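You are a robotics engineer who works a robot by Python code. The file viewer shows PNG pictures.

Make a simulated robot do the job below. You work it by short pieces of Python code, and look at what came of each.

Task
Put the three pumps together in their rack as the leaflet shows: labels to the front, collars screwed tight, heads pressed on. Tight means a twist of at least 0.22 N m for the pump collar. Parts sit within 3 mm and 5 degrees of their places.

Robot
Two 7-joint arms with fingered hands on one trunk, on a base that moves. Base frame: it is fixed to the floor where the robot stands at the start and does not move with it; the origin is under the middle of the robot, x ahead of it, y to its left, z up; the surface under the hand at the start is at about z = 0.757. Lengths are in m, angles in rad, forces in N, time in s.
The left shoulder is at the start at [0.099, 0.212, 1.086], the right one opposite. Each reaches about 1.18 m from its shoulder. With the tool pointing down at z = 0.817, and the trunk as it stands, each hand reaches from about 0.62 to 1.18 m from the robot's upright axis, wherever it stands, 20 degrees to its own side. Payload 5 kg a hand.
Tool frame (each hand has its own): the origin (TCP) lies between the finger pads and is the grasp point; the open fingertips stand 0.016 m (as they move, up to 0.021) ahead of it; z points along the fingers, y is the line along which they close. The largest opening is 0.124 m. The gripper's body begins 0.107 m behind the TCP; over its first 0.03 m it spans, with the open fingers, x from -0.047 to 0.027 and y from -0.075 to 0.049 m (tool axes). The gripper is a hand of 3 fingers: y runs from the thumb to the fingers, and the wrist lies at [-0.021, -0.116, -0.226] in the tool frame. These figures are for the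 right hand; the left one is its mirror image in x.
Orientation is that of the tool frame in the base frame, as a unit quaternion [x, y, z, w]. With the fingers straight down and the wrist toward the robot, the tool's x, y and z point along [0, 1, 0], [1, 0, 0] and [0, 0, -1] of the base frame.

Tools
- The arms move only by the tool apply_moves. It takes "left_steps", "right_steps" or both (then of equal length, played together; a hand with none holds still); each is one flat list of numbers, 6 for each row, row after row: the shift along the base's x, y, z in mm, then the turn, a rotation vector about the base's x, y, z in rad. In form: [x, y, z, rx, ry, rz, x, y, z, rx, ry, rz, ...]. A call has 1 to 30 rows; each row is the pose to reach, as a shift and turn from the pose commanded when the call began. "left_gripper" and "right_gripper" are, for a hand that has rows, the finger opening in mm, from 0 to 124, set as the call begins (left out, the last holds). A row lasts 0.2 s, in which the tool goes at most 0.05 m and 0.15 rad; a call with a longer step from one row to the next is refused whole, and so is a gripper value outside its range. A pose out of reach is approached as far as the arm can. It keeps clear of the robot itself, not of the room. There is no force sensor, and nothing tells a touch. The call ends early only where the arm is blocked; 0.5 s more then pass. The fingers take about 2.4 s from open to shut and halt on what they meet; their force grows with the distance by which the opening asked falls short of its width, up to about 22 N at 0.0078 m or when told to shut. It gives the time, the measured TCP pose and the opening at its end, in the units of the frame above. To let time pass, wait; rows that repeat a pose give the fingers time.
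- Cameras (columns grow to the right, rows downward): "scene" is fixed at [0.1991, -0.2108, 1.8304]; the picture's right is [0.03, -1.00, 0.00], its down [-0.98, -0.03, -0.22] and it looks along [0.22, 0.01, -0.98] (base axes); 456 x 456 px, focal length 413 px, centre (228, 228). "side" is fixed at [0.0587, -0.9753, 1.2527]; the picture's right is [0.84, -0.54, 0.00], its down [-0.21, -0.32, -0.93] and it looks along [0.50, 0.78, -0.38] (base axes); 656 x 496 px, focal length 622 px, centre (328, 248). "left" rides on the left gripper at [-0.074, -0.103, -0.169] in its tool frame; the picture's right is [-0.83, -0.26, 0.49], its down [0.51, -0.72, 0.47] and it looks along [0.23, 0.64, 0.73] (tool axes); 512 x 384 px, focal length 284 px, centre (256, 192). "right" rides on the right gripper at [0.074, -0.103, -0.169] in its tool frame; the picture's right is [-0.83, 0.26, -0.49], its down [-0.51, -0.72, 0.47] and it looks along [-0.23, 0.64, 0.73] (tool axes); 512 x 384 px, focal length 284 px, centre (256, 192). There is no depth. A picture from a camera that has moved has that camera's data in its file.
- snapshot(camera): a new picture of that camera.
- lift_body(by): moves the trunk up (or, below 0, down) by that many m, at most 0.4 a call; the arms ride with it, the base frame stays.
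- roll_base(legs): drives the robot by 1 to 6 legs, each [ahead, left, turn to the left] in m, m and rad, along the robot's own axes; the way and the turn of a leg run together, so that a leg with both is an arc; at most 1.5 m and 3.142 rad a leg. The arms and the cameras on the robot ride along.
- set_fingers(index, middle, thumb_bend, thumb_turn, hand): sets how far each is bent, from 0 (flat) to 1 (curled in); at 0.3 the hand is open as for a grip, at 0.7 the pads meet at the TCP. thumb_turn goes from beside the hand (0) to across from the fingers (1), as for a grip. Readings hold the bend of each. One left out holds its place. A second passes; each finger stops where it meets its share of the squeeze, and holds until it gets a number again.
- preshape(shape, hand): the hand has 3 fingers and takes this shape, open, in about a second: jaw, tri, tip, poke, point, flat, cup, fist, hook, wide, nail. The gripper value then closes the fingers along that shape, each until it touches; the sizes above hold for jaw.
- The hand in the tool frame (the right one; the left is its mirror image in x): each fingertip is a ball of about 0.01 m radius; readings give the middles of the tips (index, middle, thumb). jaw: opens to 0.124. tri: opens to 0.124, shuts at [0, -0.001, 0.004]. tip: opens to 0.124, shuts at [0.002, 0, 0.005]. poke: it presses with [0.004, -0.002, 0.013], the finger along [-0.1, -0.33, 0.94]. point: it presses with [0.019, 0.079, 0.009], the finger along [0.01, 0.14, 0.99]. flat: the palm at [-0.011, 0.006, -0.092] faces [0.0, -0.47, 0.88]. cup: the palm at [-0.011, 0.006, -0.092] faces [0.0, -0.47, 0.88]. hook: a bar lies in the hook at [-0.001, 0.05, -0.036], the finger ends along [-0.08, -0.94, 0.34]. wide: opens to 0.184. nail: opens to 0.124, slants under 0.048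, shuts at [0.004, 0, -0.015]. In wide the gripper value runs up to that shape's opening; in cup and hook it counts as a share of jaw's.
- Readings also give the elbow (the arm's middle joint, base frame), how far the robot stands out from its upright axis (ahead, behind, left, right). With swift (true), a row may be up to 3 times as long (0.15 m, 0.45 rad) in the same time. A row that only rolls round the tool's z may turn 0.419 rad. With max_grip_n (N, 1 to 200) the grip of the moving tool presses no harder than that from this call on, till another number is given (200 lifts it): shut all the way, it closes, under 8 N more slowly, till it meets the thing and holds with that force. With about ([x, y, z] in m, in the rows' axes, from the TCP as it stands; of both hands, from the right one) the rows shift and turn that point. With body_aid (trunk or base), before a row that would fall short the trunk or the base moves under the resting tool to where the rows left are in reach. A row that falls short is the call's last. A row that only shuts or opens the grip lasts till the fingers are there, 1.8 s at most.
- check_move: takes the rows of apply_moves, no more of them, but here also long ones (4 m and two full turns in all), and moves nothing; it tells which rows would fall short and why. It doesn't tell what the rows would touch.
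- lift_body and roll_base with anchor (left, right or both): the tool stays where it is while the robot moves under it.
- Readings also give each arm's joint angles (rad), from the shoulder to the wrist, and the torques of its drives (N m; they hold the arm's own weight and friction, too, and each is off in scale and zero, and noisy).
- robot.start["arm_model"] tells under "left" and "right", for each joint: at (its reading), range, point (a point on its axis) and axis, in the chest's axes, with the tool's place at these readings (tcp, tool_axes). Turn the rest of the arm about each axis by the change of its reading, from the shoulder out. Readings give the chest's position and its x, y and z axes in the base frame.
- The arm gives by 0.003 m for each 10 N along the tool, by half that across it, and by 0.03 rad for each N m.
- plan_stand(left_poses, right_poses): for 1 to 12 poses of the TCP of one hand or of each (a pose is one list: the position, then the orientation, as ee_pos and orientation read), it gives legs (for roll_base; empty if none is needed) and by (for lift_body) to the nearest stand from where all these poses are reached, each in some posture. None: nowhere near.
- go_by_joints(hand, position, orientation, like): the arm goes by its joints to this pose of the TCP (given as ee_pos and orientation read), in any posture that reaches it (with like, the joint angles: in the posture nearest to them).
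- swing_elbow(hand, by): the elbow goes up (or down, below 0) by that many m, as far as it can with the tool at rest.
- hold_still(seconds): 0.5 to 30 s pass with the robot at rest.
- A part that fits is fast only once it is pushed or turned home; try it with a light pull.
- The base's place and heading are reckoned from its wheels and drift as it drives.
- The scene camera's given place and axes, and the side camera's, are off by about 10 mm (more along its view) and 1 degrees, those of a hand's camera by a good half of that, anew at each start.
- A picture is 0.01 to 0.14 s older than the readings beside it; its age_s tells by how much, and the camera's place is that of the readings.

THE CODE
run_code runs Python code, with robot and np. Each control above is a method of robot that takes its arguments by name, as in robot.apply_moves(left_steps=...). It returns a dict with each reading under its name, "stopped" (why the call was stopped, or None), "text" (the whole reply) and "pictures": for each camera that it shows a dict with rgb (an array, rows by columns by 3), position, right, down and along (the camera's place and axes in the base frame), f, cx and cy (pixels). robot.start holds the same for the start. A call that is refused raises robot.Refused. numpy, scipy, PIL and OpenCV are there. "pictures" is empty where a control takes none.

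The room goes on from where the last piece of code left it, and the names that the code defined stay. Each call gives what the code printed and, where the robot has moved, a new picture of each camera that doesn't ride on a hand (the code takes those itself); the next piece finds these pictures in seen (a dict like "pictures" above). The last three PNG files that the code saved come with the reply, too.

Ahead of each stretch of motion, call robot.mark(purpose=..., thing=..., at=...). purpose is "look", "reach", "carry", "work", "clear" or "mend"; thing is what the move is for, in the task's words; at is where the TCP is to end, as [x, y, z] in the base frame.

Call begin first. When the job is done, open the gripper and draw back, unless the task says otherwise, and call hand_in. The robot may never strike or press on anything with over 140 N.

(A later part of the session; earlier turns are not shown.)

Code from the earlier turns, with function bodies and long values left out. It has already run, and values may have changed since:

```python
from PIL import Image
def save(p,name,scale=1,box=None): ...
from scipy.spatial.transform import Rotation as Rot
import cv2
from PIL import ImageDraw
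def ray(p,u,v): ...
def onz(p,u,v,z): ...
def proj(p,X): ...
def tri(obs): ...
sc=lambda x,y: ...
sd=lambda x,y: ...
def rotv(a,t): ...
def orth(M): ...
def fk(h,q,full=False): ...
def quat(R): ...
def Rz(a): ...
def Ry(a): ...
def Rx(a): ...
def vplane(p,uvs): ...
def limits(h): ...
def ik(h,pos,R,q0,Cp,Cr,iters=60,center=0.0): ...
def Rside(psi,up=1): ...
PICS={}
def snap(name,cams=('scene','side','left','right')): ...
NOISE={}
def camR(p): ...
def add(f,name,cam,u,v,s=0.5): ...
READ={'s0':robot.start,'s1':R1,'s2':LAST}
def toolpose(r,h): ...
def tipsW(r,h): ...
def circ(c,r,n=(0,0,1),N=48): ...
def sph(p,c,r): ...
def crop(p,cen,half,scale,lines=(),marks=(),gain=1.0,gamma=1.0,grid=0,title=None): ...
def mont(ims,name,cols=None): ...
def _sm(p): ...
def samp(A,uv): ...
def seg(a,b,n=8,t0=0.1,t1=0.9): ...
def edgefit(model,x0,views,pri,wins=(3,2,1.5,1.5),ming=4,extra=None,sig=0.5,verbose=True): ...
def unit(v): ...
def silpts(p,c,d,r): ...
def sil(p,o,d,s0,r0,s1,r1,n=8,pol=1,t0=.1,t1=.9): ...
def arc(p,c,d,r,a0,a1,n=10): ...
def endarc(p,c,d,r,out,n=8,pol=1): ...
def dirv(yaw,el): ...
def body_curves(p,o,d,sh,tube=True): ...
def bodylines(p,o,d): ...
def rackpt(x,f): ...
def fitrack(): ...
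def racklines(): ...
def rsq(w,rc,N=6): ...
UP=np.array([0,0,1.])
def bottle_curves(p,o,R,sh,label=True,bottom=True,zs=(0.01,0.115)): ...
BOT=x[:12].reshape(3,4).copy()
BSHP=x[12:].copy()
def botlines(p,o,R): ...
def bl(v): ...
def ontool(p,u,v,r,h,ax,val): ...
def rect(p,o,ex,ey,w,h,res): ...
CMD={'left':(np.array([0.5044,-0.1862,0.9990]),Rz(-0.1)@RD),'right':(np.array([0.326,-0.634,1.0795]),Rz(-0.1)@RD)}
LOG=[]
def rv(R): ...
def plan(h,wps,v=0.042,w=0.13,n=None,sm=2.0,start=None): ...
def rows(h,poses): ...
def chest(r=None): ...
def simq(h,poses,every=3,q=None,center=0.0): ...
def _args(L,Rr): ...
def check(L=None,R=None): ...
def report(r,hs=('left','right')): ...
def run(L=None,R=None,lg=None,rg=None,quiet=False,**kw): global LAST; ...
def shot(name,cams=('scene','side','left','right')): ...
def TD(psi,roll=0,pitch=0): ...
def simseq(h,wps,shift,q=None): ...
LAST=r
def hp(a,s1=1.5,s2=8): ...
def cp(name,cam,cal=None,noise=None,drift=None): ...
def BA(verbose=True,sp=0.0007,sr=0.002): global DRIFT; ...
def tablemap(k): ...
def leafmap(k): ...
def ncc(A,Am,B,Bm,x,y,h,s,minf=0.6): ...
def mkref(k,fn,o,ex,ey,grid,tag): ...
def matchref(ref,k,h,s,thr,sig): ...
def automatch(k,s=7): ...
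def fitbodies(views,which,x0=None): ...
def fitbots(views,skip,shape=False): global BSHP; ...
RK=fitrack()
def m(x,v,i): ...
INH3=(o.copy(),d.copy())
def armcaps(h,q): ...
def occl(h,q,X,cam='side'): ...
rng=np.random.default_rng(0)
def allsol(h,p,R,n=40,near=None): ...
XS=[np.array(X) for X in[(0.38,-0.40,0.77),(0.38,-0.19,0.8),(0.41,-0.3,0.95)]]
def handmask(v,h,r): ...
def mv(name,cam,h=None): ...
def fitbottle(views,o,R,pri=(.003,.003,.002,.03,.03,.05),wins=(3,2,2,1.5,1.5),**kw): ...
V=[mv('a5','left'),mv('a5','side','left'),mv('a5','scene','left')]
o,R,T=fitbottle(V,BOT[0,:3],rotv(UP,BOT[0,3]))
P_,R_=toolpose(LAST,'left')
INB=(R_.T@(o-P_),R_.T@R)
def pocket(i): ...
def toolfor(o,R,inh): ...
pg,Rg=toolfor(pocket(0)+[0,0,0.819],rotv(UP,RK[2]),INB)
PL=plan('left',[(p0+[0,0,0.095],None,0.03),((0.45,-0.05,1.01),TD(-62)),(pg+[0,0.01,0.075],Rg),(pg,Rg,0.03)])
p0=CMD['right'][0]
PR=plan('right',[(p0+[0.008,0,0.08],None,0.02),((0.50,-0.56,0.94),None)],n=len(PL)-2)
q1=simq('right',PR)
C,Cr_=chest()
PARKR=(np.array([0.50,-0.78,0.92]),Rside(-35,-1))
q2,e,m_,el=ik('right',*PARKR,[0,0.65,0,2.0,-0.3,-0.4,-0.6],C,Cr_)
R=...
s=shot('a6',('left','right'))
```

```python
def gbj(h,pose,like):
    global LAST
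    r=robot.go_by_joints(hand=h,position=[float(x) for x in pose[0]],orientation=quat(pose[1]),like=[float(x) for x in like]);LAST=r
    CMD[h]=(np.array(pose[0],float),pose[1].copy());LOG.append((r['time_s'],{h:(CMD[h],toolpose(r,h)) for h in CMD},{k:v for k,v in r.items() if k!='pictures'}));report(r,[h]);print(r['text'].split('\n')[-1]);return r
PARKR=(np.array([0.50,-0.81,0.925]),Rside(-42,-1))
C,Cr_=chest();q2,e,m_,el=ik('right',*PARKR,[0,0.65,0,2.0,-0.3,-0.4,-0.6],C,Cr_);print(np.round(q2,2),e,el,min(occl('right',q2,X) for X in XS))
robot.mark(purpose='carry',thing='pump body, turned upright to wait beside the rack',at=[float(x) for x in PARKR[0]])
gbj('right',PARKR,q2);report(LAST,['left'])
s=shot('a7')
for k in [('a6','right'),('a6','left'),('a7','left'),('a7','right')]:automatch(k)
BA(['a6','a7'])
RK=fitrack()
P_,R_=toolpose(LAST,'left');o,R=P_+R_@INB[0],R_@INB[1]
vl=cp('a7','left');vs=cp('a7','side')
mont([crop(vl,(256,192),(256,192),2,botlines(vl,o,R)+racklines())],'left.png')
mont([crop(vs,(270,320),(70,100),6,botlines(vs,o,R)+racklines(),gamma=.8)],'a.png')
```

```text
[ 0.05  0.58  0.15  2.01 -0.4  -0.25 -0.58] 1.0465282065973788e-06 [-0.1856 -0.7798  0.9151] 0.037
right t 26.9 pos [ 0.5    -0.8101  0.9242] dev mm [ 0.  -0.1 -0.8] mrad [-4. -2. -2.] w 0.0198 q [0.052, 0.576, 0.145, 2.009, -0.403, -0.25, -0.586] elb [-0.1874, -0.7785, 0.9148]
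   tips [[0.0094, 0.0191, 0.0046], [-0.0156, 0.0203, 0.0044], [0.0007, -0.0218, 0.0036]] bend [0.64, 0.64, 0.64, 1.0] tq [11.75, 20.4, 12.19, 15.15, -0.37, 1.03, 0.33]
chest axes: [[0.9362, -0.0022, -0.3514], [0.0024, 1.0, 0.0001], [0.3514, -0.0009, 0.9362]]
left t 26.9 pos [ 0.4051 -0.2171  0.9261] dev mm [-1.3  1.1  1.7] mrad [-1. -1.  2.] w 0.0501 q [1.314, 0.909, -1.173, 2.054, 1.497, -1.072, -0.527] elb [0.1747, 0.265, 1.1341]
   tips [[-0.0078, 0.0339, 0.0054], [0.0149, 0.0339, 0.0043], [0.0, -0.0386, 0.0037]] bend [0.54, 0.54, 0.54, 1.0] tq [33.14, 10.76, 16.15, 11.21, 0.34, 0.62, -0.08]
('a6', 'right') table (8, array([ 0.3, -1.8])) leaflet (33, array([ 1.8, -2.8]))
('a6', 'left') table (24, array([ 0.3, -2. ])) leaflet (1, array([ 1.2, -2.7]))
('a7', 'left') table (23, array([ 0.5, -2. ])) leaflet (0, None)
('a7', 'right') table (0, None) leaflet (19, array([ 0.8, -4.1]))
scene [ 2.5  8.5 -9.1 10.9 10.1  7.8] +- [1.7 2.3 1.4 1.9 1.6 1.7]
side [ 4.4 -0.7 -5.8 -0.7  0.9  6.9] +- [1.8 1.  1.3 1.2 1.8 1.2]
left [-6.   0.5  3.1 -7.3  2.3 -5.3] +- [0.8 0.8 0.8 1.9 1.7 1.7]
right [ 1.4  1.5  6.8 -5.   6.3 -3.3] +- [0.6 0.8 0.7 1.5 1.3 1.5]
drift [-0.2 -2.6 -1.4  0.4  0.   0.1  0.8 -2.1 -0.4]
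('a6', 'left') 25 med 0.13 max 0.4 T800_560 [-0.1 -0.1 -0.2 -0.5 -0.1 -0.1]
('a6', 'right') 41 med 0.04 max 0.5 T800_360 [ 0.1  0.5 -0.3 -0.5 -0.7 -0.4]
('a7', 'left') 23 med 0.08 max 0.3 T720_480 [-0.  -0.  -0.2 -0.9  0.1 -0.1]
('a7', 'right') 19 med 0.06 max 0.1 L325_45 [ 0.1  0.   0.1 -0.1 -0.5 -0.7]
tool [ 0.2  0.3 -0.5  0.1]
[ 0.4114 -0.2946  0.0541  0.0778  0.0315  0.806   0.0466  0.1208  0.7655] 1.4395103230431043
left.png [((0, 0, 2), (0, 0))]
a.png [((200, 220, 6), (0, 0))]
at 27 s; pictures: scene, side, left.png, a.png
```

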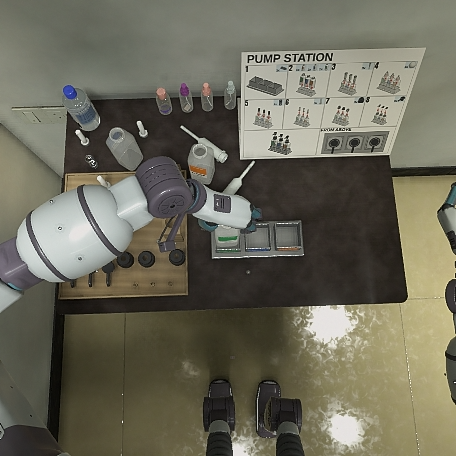

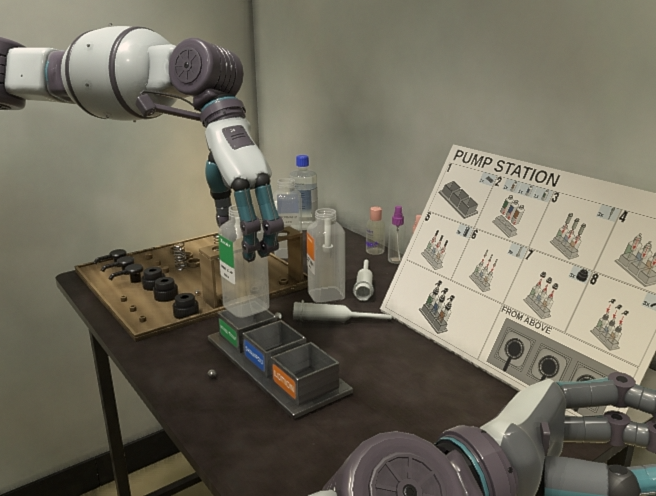

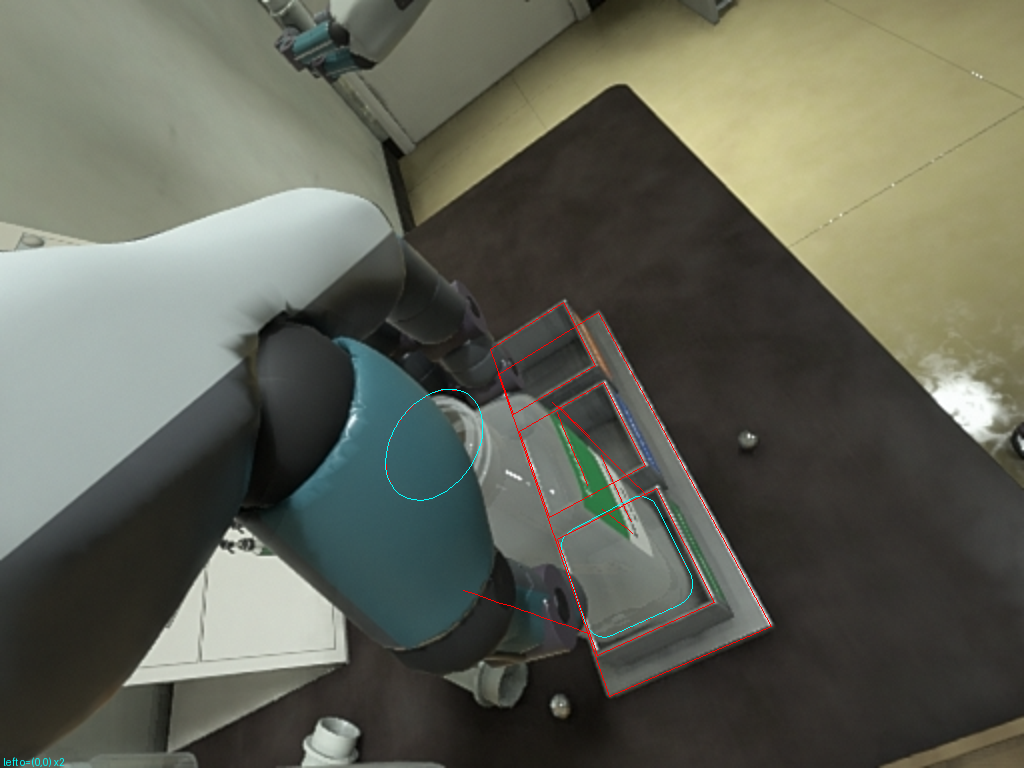

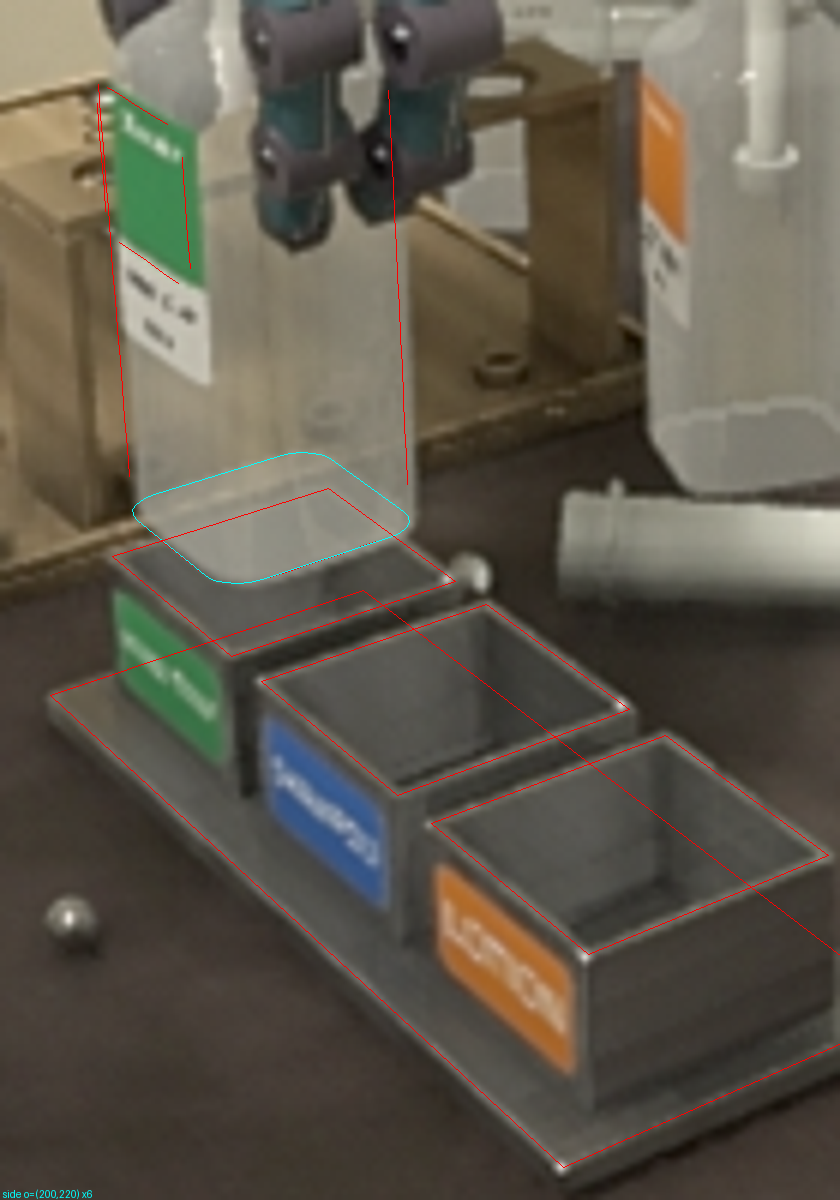

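```python
V=[mv('a7','left'),mv('a7','side','left')]
o,R,T=fitbottle(V,o,Ry(1.5)@R,pri=(.003,.003,.002,.04,.04,.05),wins=(4,3,2,2,1.5,1.5))
print(o,np.degrees(rv(R)),pocket(0),np.degrees(RK[2]))
mont([crop(V[0],(305,255),(65,95),6,botlines(V[0],o,R)+racklines(),list(T[0]),gamma=.8),crop(V[1],(245,280),(35,60),9,botlines(V[1],o,R),list(T[1]),gamma=.8)],'a.png')
a,_=rect(vl,np.array([0.47,-0.16,0.806]),np.array([0,-1.,0]),np.array([-1.,0,0]),1350,600,0.0002)
b,_=rect(cp('a3','right'),np.array([0.47,-0.16,0.806]),np.array([0,-1.,0]),np.array([-1.,0,0]),1350,600,0.0002)
ims=[]
for A in(a,b):
    im=Image.fromarray((255*(A/255.)**.7).astype(np.uint8));d=ImageDraw.Draw(im)
    for L in racklines()[:3]:d.line([((-0.16-p[1])/.0002,(0.47-p[0])/.0002) for p in L],fill=(255,0,0))
    ims.append(im)
mont(ims,'b.png',1)
```

```text
fit [(48, 74, 0.41), (52, 74, 0.29)]
d [  2.2   3.1  -2.6  28.2 -16.3   6.5] +- [0.2 0.2 0.3 4.1 2.  4.3]
[ 0.4079 -0.2122  0.8181] [1.5927 0.4738 3.703 ] [ 0.4072 -0.217   0.    ] 3.0985829000435943
a.png [((240, 160, 6), (0, 0)), ((210, 220, 9), (780, 0))]
b.png [(None, (0, 0)), (None, (0, 600))]
at 27 s; pictures: a.png, b.png
```

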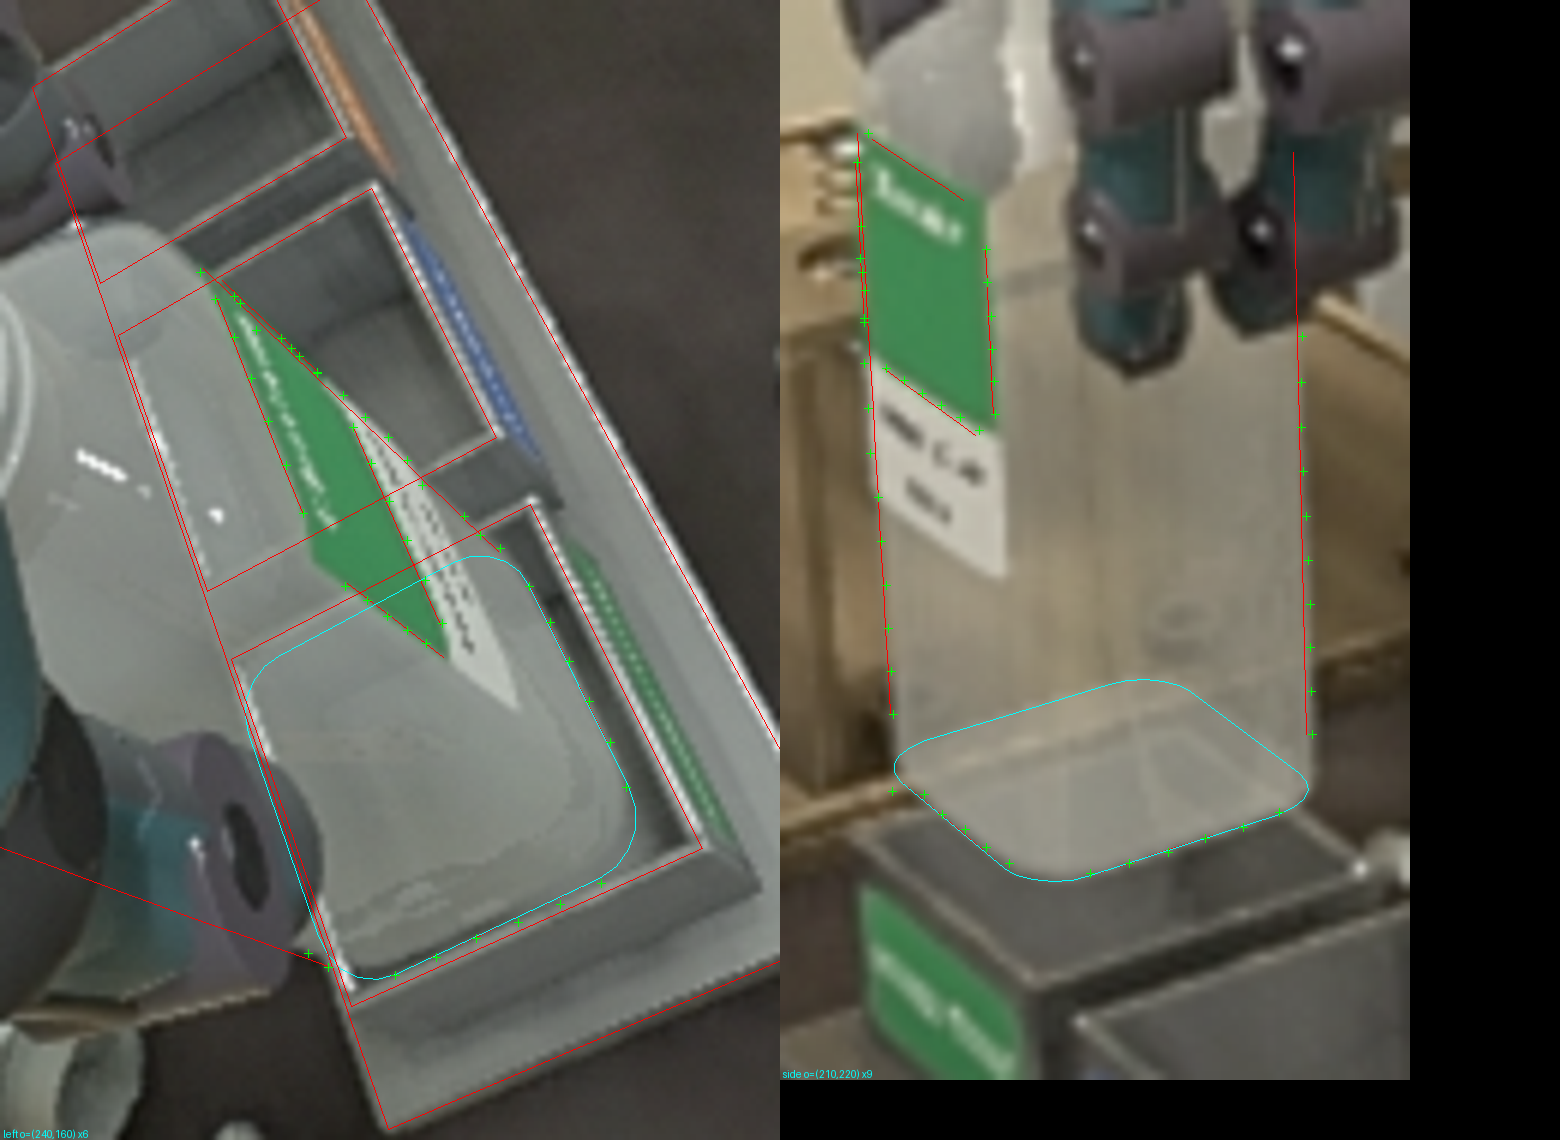

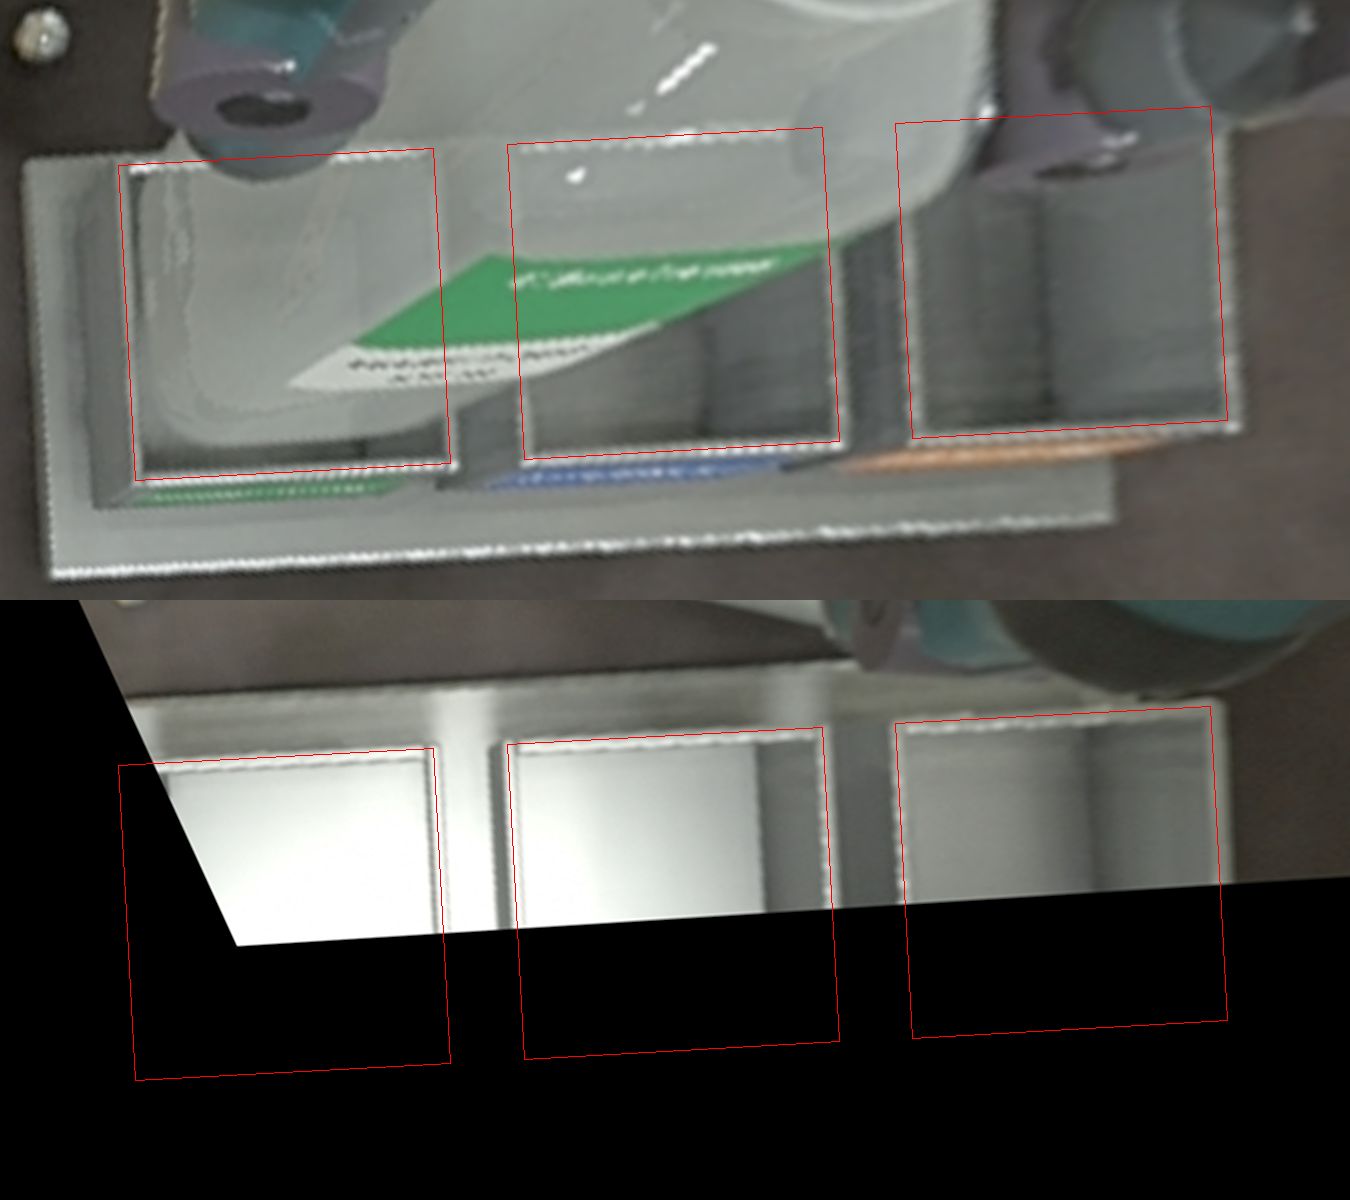

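```python
def rackcurves(x,v,skip=()):
    out=[]
    for a in'gbo':
        c=[rackpt(x,a+b) for b in['FL','FR','BR','BL','FL']]
        for k in range(4):
            if (a,k) not in skip:out.append((seg(c[k],c[k+1],10),2))
    return out
VR=[cp('s0','side'),mv('s2','left'),mv('a2','right'),mv('a3','right'),mv('a7','left'),cp('s0','scene'),mv('a1','right'),mv('s2','right')]
def m(x,v,i):return rackcurves(x,v,[('g',1),('g',2),('b',3),('b',2)] if i==4 else ())
x,s,T=edgefit(m,RK,VR,[.002,.002,.01,.001,.001,.002,0,0,0],wins=(2.5,2,1.5,1.5),ming=5);print(x,s);RK=x
ims=[]
for i in[0,2,4]:
    a,_=rect(VR[i],np.array([0.46,-0.17,RK[5]]),np.array([0,-1.,0]),np.array([-1.,0,0]),1250,480,0.0002)
    im=Image.fromarray((255*(a/255.)**.7).astype(np.uint8));d=ImageDraw.Draw(im)
    for L in racklines()[:3]:d.line([((-0.17-p[1])/.0002,(0.46-p[0])/.0002) for p in L],fill=(255,0,0))
    ims.append(im)
mont(ims,'b.png',1)
def bottle_curves(p,o,R,sh,label=True,bottom=True,zs=(0.012,0.112)):
    w,rc,H,rn,lw,l0,l1,wl,wb,l2=sh
    Q=rsq(w,rc,10);Q3=np.c_[Q,np.zeros(len(Q))];Qb=np.c_[rsq(wb,rc,10),np.zeros(len(Q))]
    c=R.T@(p['position']-o);v=Q-c[:2];ang=np.arctan2(v[:,0]*(-c[1])-v[:,1]*(-c[0]),v@(-c[:2]))
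    out=[]
    for j in(ang.argmin(),ang.argmax()):out.append((seg(Q3[j]+[0,0,zs[0]],Q3[j]+[0,0,zs[1]],14,0,1)@R.T+o,0))
    c0=p.get('c0',c)
    if bottom:
        for k in range(4):
            a,b=Qb[10*k+9],Qb[(10*k+10)%40];n=unit((a+b)/2)
            if (c0-(a+b)/2)@n>0.02:out.append((seg(a,b,8,0,1)@R.T+o,0))
    if label and c0[0]<-0.05:
        L=[[-wl,lw,l0],[-wl,-lw,l0],[-wl,-lw,l1],[-wl,lw,l1]]
        for k in range(4):out.append((seg(L[k],L[(k+1)%4],6,.2,.8)@R.T+o,0))
        out.append((seg([-wl,lw,l2],[-wl,-lw,l2],6,.2,.8)@R.T+o,0))
    out.append((arc(p,o+R[:,2]*H,R[:,2],rn,100,260,10),0))
    return out
BSHP=np.r_[BSHP[:7],0.0282,0.028,0.056]
VV=[cp('s0','scene'),cp('s0','side'),mv('s2','left'),cp('s2','scene'),mv('a2','left'),mv('a3','left'),mv('a4','left'),mv('a3','right'),cp('a4','side')]
skip=[(2,0),(2,1),(3,0),(3,2),(5,2),(6,2),(7,0),(7,1),(8,1),(8,2)]
def m(x,v,i):
    out=[]
    for b in range(3):
        if (i,b) in skip:continue
        out+=bottle_curves(v,x[4*b:4*b+3],rotv(UP,x[4*b+3]),x[12:],bottom=not(v['cam']=='side' and b==0))
    return out
x,s,T=edgefit(m,[*BOT.ravel(),*BSHP],VV,[.003,.003,.002,.1,.003,.003,.0005,.1,.003,.003,.0005,.1]+[.002]*10,wins=(3,2,2,1.5,1.5))
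BOT[:]=x[:12].reshape(3,4);BSHP=x[12:].copy();print(BOT,np.degrees(BOT[:,3]),BSHP)
mont([crop(VV[6],(295,260),(60,70),7,botlines(VV[6],BOT[0,:3],rotv(UP,BOT[0,3])),list(T[6]),gamma=.8),crop(VV[4],(405,160),(45,60),8,botlines(VV[4],BOT[2,:3],rotv(UP,BOT[2,3])),list(T[4]),gamma=.8)],'a.png')
```

```text
fit [(108, 120, 0.17), (44, 120, 0.16), (73, 120, 0.13), (49, 120, 0.33), (63, 80, 0.12), (112, 120, 0.19), (73, 120, 0.11), (28, 120, 0.11)]
[ 0.4105 -0.295   0.0527  0.078   0.0313  0.8063  0.0466  0.1208  0.7655] [0.     0.     0.0006 0.0001 0.     0.0001 0.     0.     0.    ]
b.png [(None, (0, 0)), (None, (0, 480)), (None, (0, 960))]
fit [(216, 222, 0.17), (184, 206, 0.19), (75, 84, 0.2), (54, 54, 0.11), (146, 222, 0.16), (116, 130, 0.39), (101, 130, 0.25), (43, 84, 0.32), (55, 68, 0.19)]
[[ 0.5293  0.1859  0.7659  1.293 ]
 [ 0.6331  0.0567  0.758  -2.1522]
 [ 0.5955 -0.146   0.7576 -0.2531]] [  74.0841 -123.3145  -14.5039] [0.028  0.0098 0.1567 0.0173 0.0216 0.0773 0.1177 0.0286 0.0282 0.0516]
a.png [((235, 190, 7), (0, 0)), ((360, 100, 8), (840, 0))]
at 27 s; pictures: b.png, a.png
```

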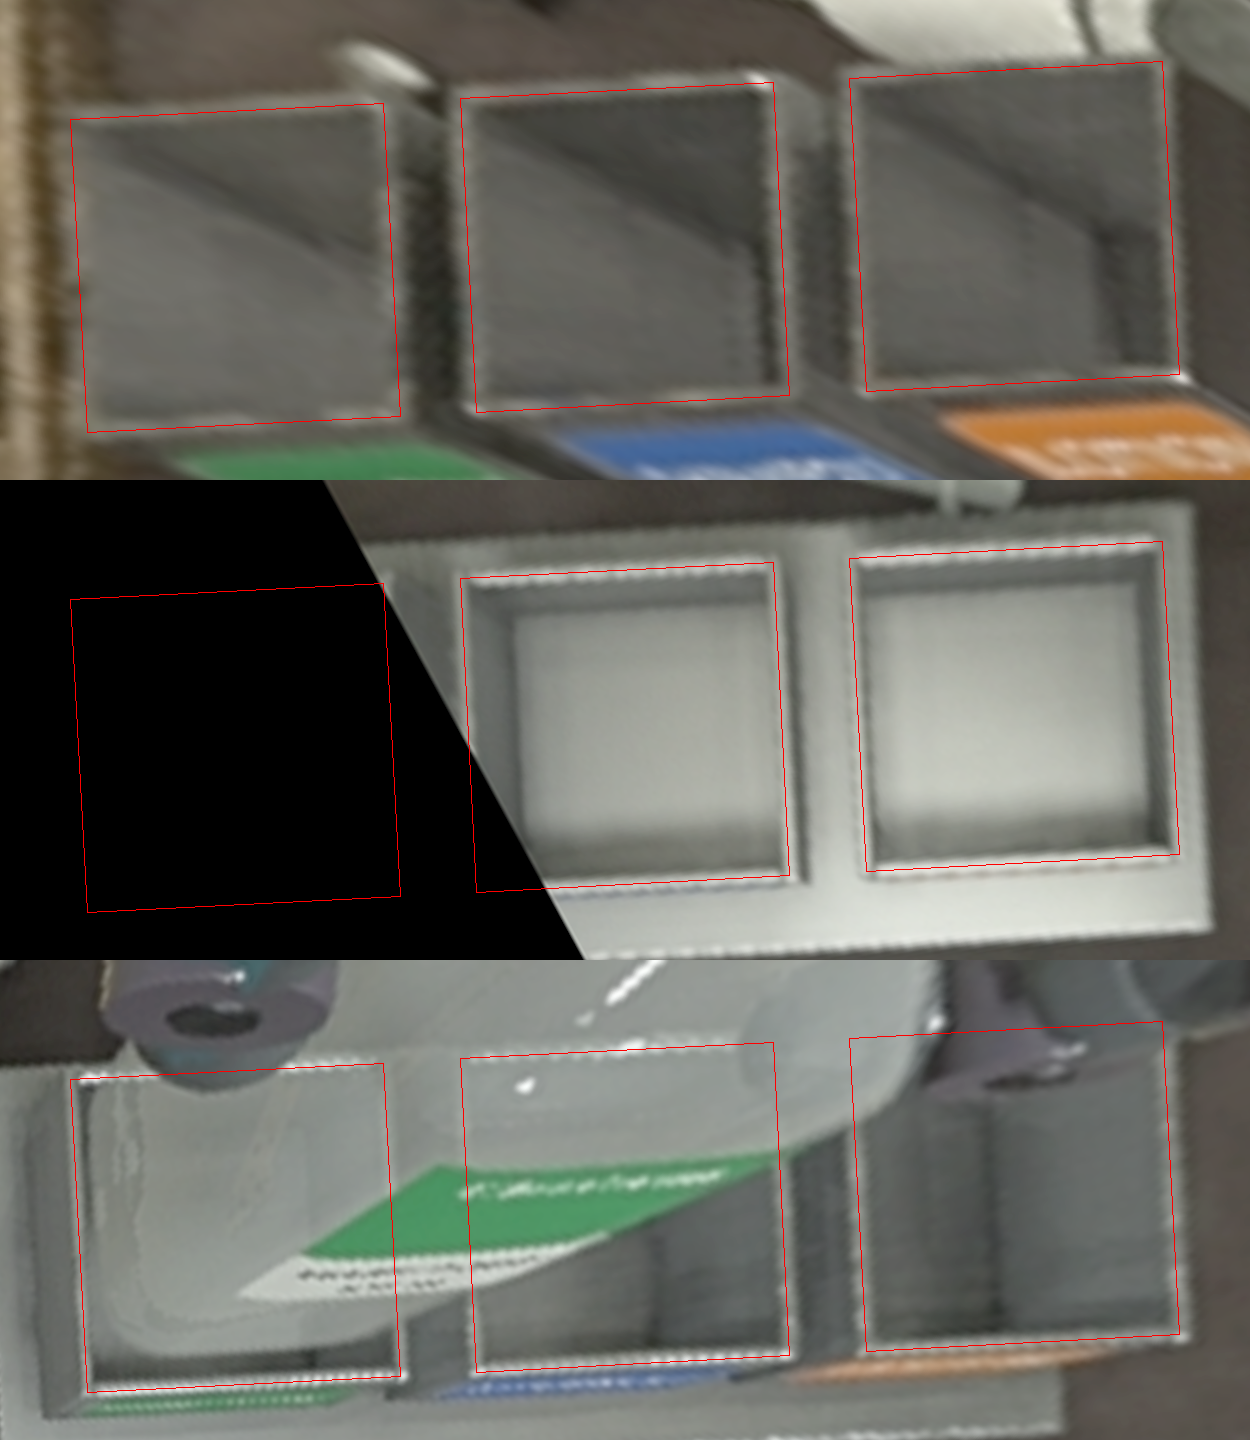

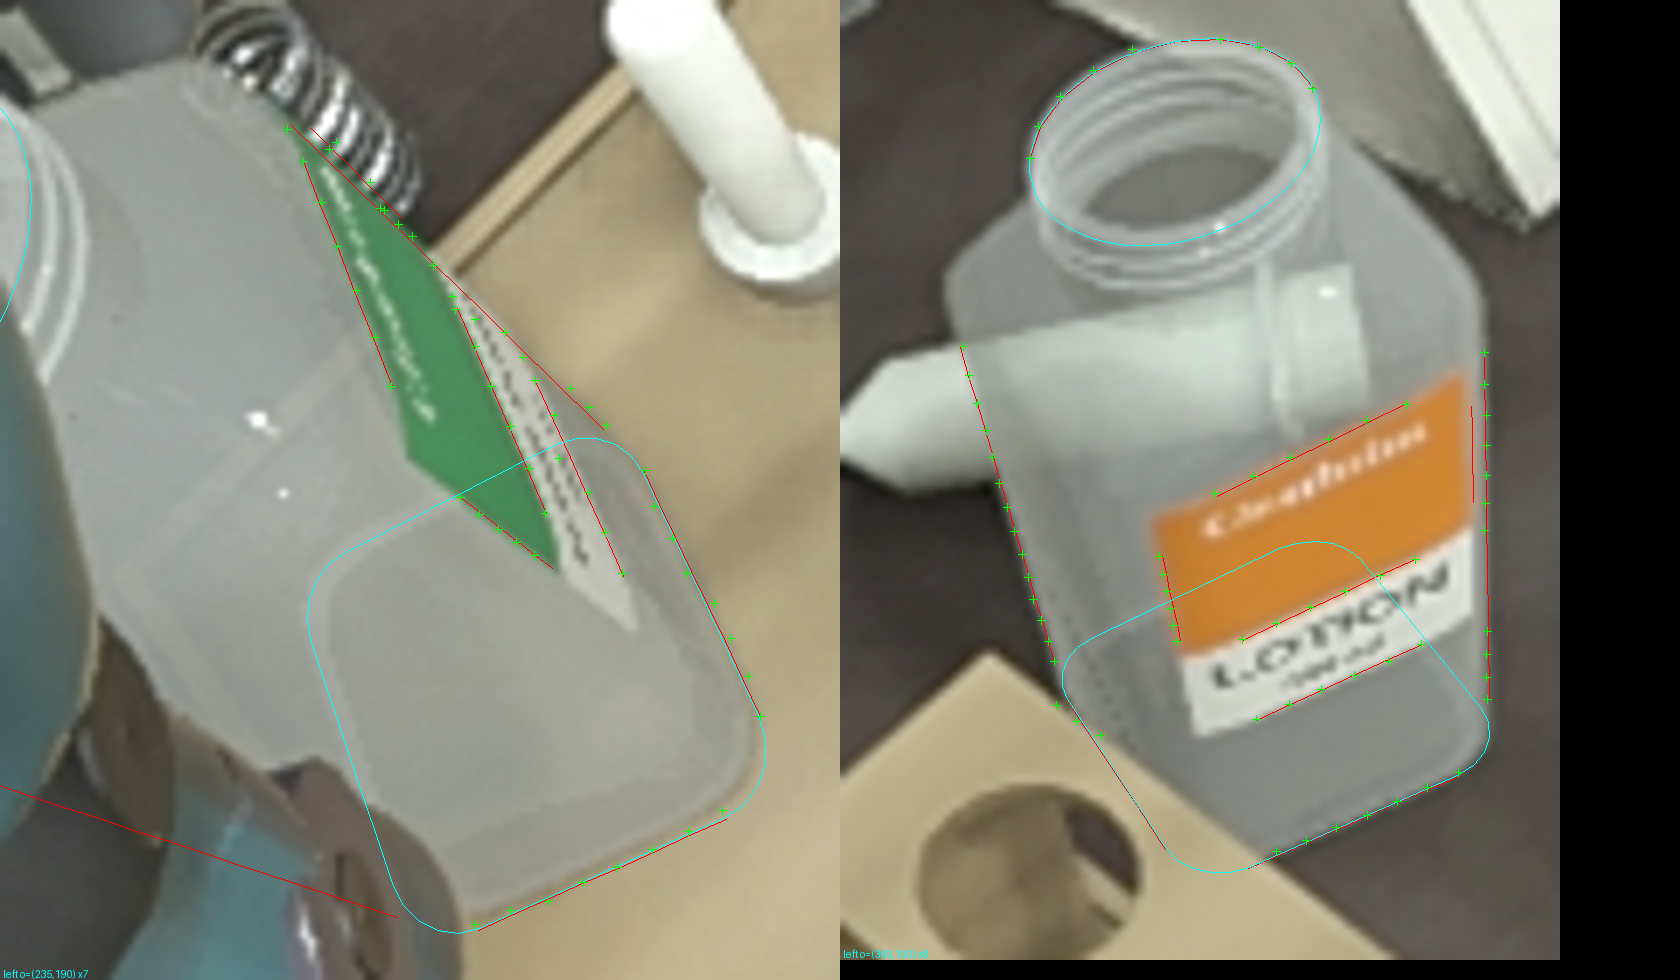

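```python
V=[mv('a7','left'),mv('a7','side','left')]
o,R,T=fitbottle(V,o,R,pri=(.003,.003,.002,.04,.04,.05),wins=(3,2,2,1.5,1.5))
print(o,np.degrees(rv(R)),pocket(0),np.degrees(RK[2]))
P_,R_=toolpose(LAST,'left');print('in hand',R_.T@(o-P_),np.degrees(rv(R@R_.T@TD(-90)@np.eye(3).T)) if 0 else '')
P4,R4=toolpose(READ['a4'],'left');print('before closing',R4.T@(BOT[0,:3]-P4), np.degrees(rv(R_@R4.T@rotv(UP,BOT[0,3]))))
V5=[mv('a5','left'),mv('a5','side','left')];o5,R5,_=fitbottle(V5,BOT[0,:3],rotv(UP,BOT[0,3]));P5,Rt5=toolpose(READ['a5'],'left');print('a5',Rt5.T@(o5-P5),np.degrees(rv(R_@Rt5.T@R5)))
mont([crop(V[0],(305,255),(65,75),6,botlines(V[0],o,R)+racklines(),list(T[0]),gamma=.8),crop(V[1],(245,265),(35,60),8,botlines(V[1],o,R),list(T[1]),gamma=.8)],'a.png')
```

```text
fit [(60, 84, 0.35), (63, 84, 0.35)]
d [-0.1 -0.2  0.  -9.6  3.7  7. ] +- [0.2 0.2 0.2 3.8 1.8 4.3]
[ 0.4078 -0.2124  0.8181] [1.0469 0.71   4.0987] [ 0.4064 -0.2171  0.    ] 3.0181872486871435
in hand [ 0.0018 -0.0039  0.1081] 
before closing [ 0.0006 -0.0014  0.1063] [ 0.344  -0.5726  3.025 ]
fit [(54, 84, 0.24), (59, 84, 0.21)]
d [  0.8  -1.3   0.1 -11.   -4.5   4.2] +- [0.2 0.2 0.3 2.3 3.7 4.4]
a5 [-0.0007  0.0001  0.1061] [-0.2096  0.1801  3.2632]
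a.png [((240, 180, 6), (0, 0)), ((210, 205, 8), (780, 0))]
at 27 s; pictures: a.png
```

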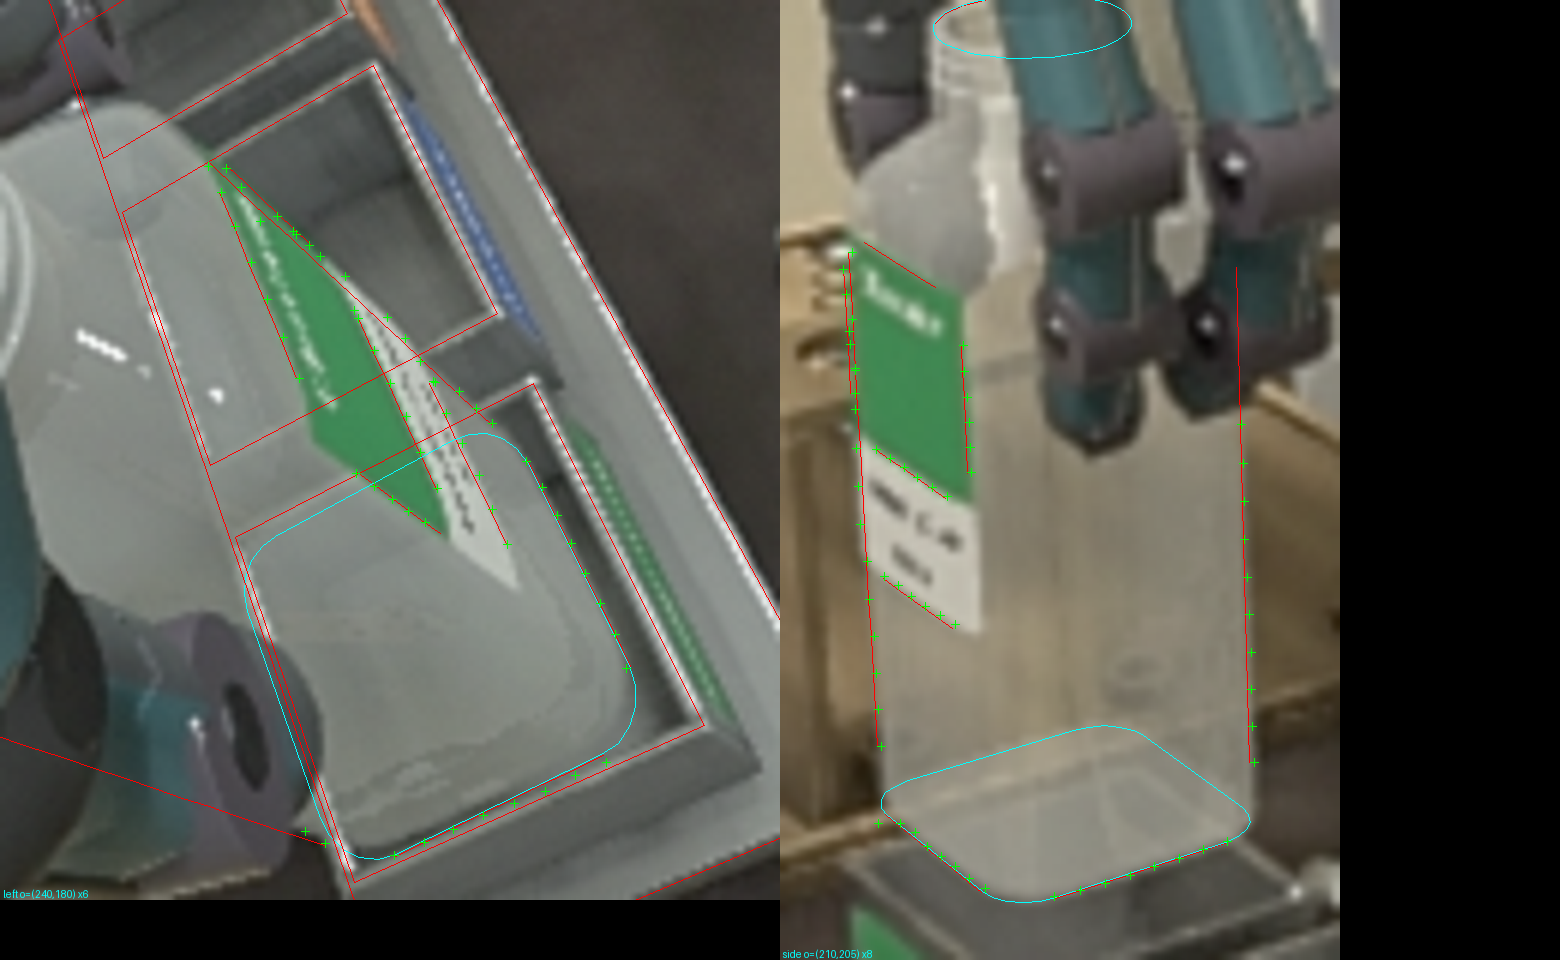

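```python
oa,Ra=P_+R_@(Rt5.T@(o5-P5)),R_@Rt5.T@R5
print(oa)
v5=cp('a5','left')
mont([crop(v5,(300,258),(48,66),7,botlines(v5,o5,R5),gamma=.9),crop(V[0],(300,258),(48,66),7,botlines(V[0],oa,Ra),gamma=.9)],'a.png')
mont([crop(V[1],(245,260),(35,62),8,botlines(V[1],oa,Ra)+[(sph(V[1],t,.01),(0,255,0)) for t in tipsW(LAST,'left')],gamma=.8),crop(V5[1],(215,205),(35,50),8,botlines(V5[1],o5,R5)+[(sph(V5[1],t,.01),(0,255,0)) for t in tipsW(READ['a5'],'left')],gamma=.8)],'b.png')
```

```text
[ 0.4054 -0.2166  0.82  ]
a.png [((252, 192, 7), (0, 0)), ((252, 192, 7), (672, 0))]
b.png [((210, 198, 8), (0, 0)), ((180, 155, 8), (560, 0))]
at 27 s; pictures: a.png, b.png
```

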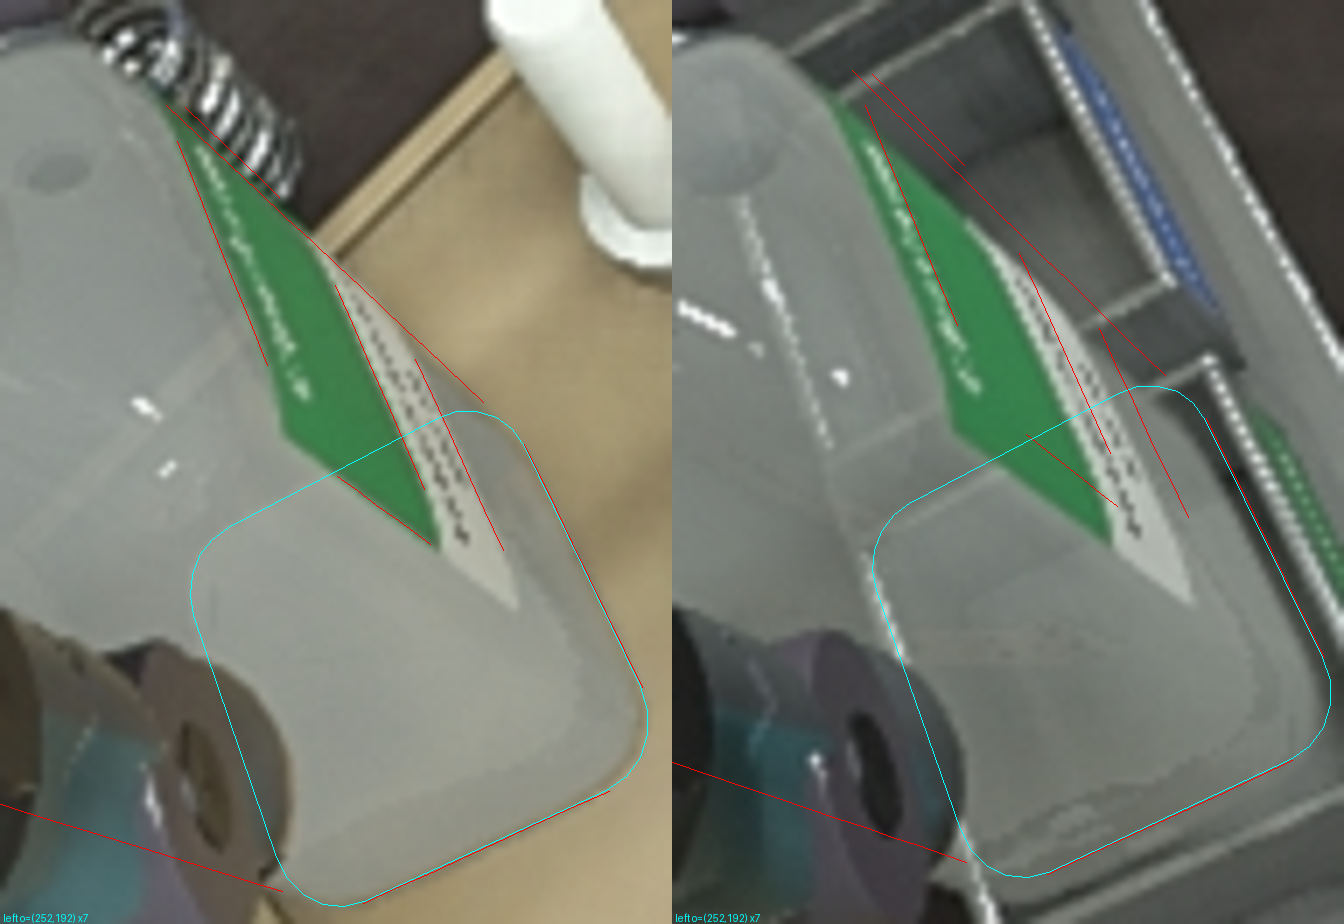

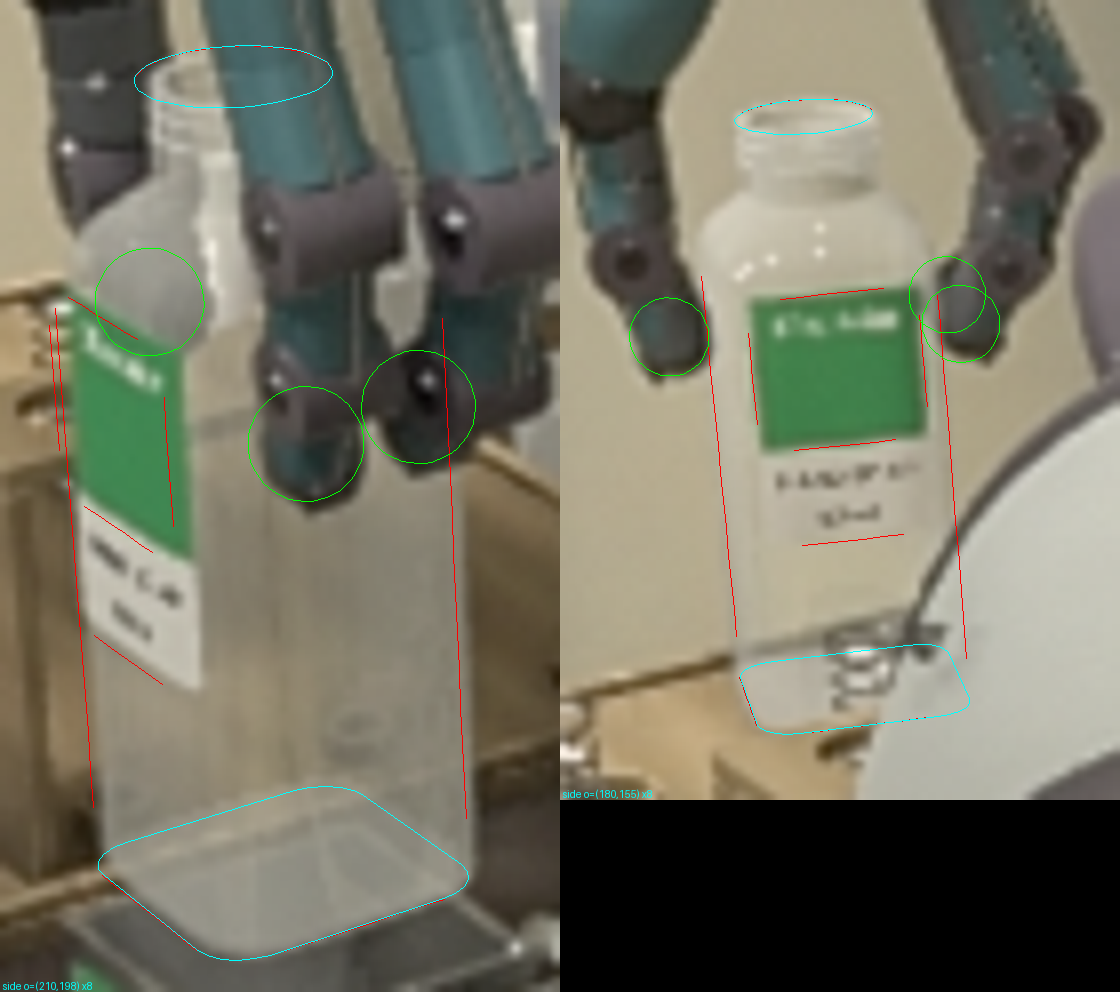

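```python
for h in['left','right']:
    ref=None
    for n in PICS:
        if h in PICS[n] and n in READ:
            p=PICS[n][h];P0,R0=toolpose(READ[n],h);Rc=R0.T@camR(p)
            if ref is None:ref=Rc
            print(h,n,np.round(R0.T@(p['position']-P0)*1000,1),np.round(rv(Rc@ref.T)*1000,1),np.round(NOISE.get((n,h),np.zeros(6))*1000,1))
```

```text
left s0 [ -74.9 -101.2 -169.8] [0. 0. 0.] [-0.1  0.1 -0.1 -0.4 -0.2  0. ]
left s1 [ -74.  -102.  -169.3] [-1.1 -2.2  0.7] [0. 0. 0. 0. 0. 0.]
left s2 [ -73.3 -103.8 -168.7] [-0.1 -1.9  1.3] [0.  0.  0.2 1.  0.2 0.2]
left a1 [ -74.7 -103.9 -166.8] [-1.6  1.  -0.5] [ 0.2  0.2  0.2  0.1 -0.9 -0.3]
left a2 [ -72.3 -101.9 -168.7] [1.1 1.7 0.6] [-0.1 -0.2  0.1  0.6  0.8  0.1]
left a3 [ -73.6 -103.3 -168. ] [ 0.3  1.6 -3.6] [0. 0. 0. 0. 0. 0.]
left a4 [ -74.6 -100.3 -168.3] [ 1.4  3.6 -1.7] [0. 0. 0. 0. 0. 0.]
left a5 [ -74.  -100.7 -168.3] [-0.4 -0.1 -1.7] [0. 0. 0. 0. 0. 0.]
left a6 [ -71.1 -103.3 -168.2] [0.  1.8 1.5] [-0.1 -0.1 -0.2 -0.5 -0.1 -0.1]
left a7 [ -70.8 -103.3 -168.3] [-0.1 -0.   1.5] [-0.  -0.  -0.2 -0.9  0.1 -0.1]
right s0 [  74.3 -104.8 -170. ] [0. 0. 0.] [ 0.1 -0.2 -0.1  0.8  1.1  0.7]
right s1 [  73.9 -103.  -168.5] [-3.6 -0.8  2.7] [0. 0. 0. 0. 0. 0.]
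right s2 [  73.2 -104.4 -168.9] [-2.1 -0.7  2.8] [-0.  -0.   0.7  1.   0.5 -0.5]
right a1 [  73.4 -103.9 -170. ] [-1.5  1.7 -0.6] [-0.1 -0.3 -0.8 -1.9 -0.8 -0.5]
right a2 [  73.5 -104.4 -169.9] [-2.2 -0.5 -1.3] [-0.1 -0.2 -0.5 -1.2 -0.2 -0.6]
right a3 [  73.5 -105.1 -167. ] [-3.4  0.7 -3.1] [ 0.4 -0.5  0.4  0.6  0.9  2.4]
right a4 [  74.5 -103.4 -168.9] [-1.6 -2.5 -1.2] [-0.1  0.4  0.4  0.6  0.  -0.2]
right a5 [  74.5 -103.6 -168.8] [-3.1 -1.4 -1.4] [-0.1  0.3  0.3  0.6  0.1 -0.3]
right a6 [  73.1 -104.7 -170.3] [-3.5 -0.9 -1.7] [ 0.1  0.5 -0.3 -0.5 -0.7 -0.4]
right a7 [  73.3 -103.3 -168.9] [-0.9  1.8  1.2] [ 0.1  0.   0.1 -0.1 -0.5 -0.7]
at 27 s; pictures: none, as the robot has not moved
```

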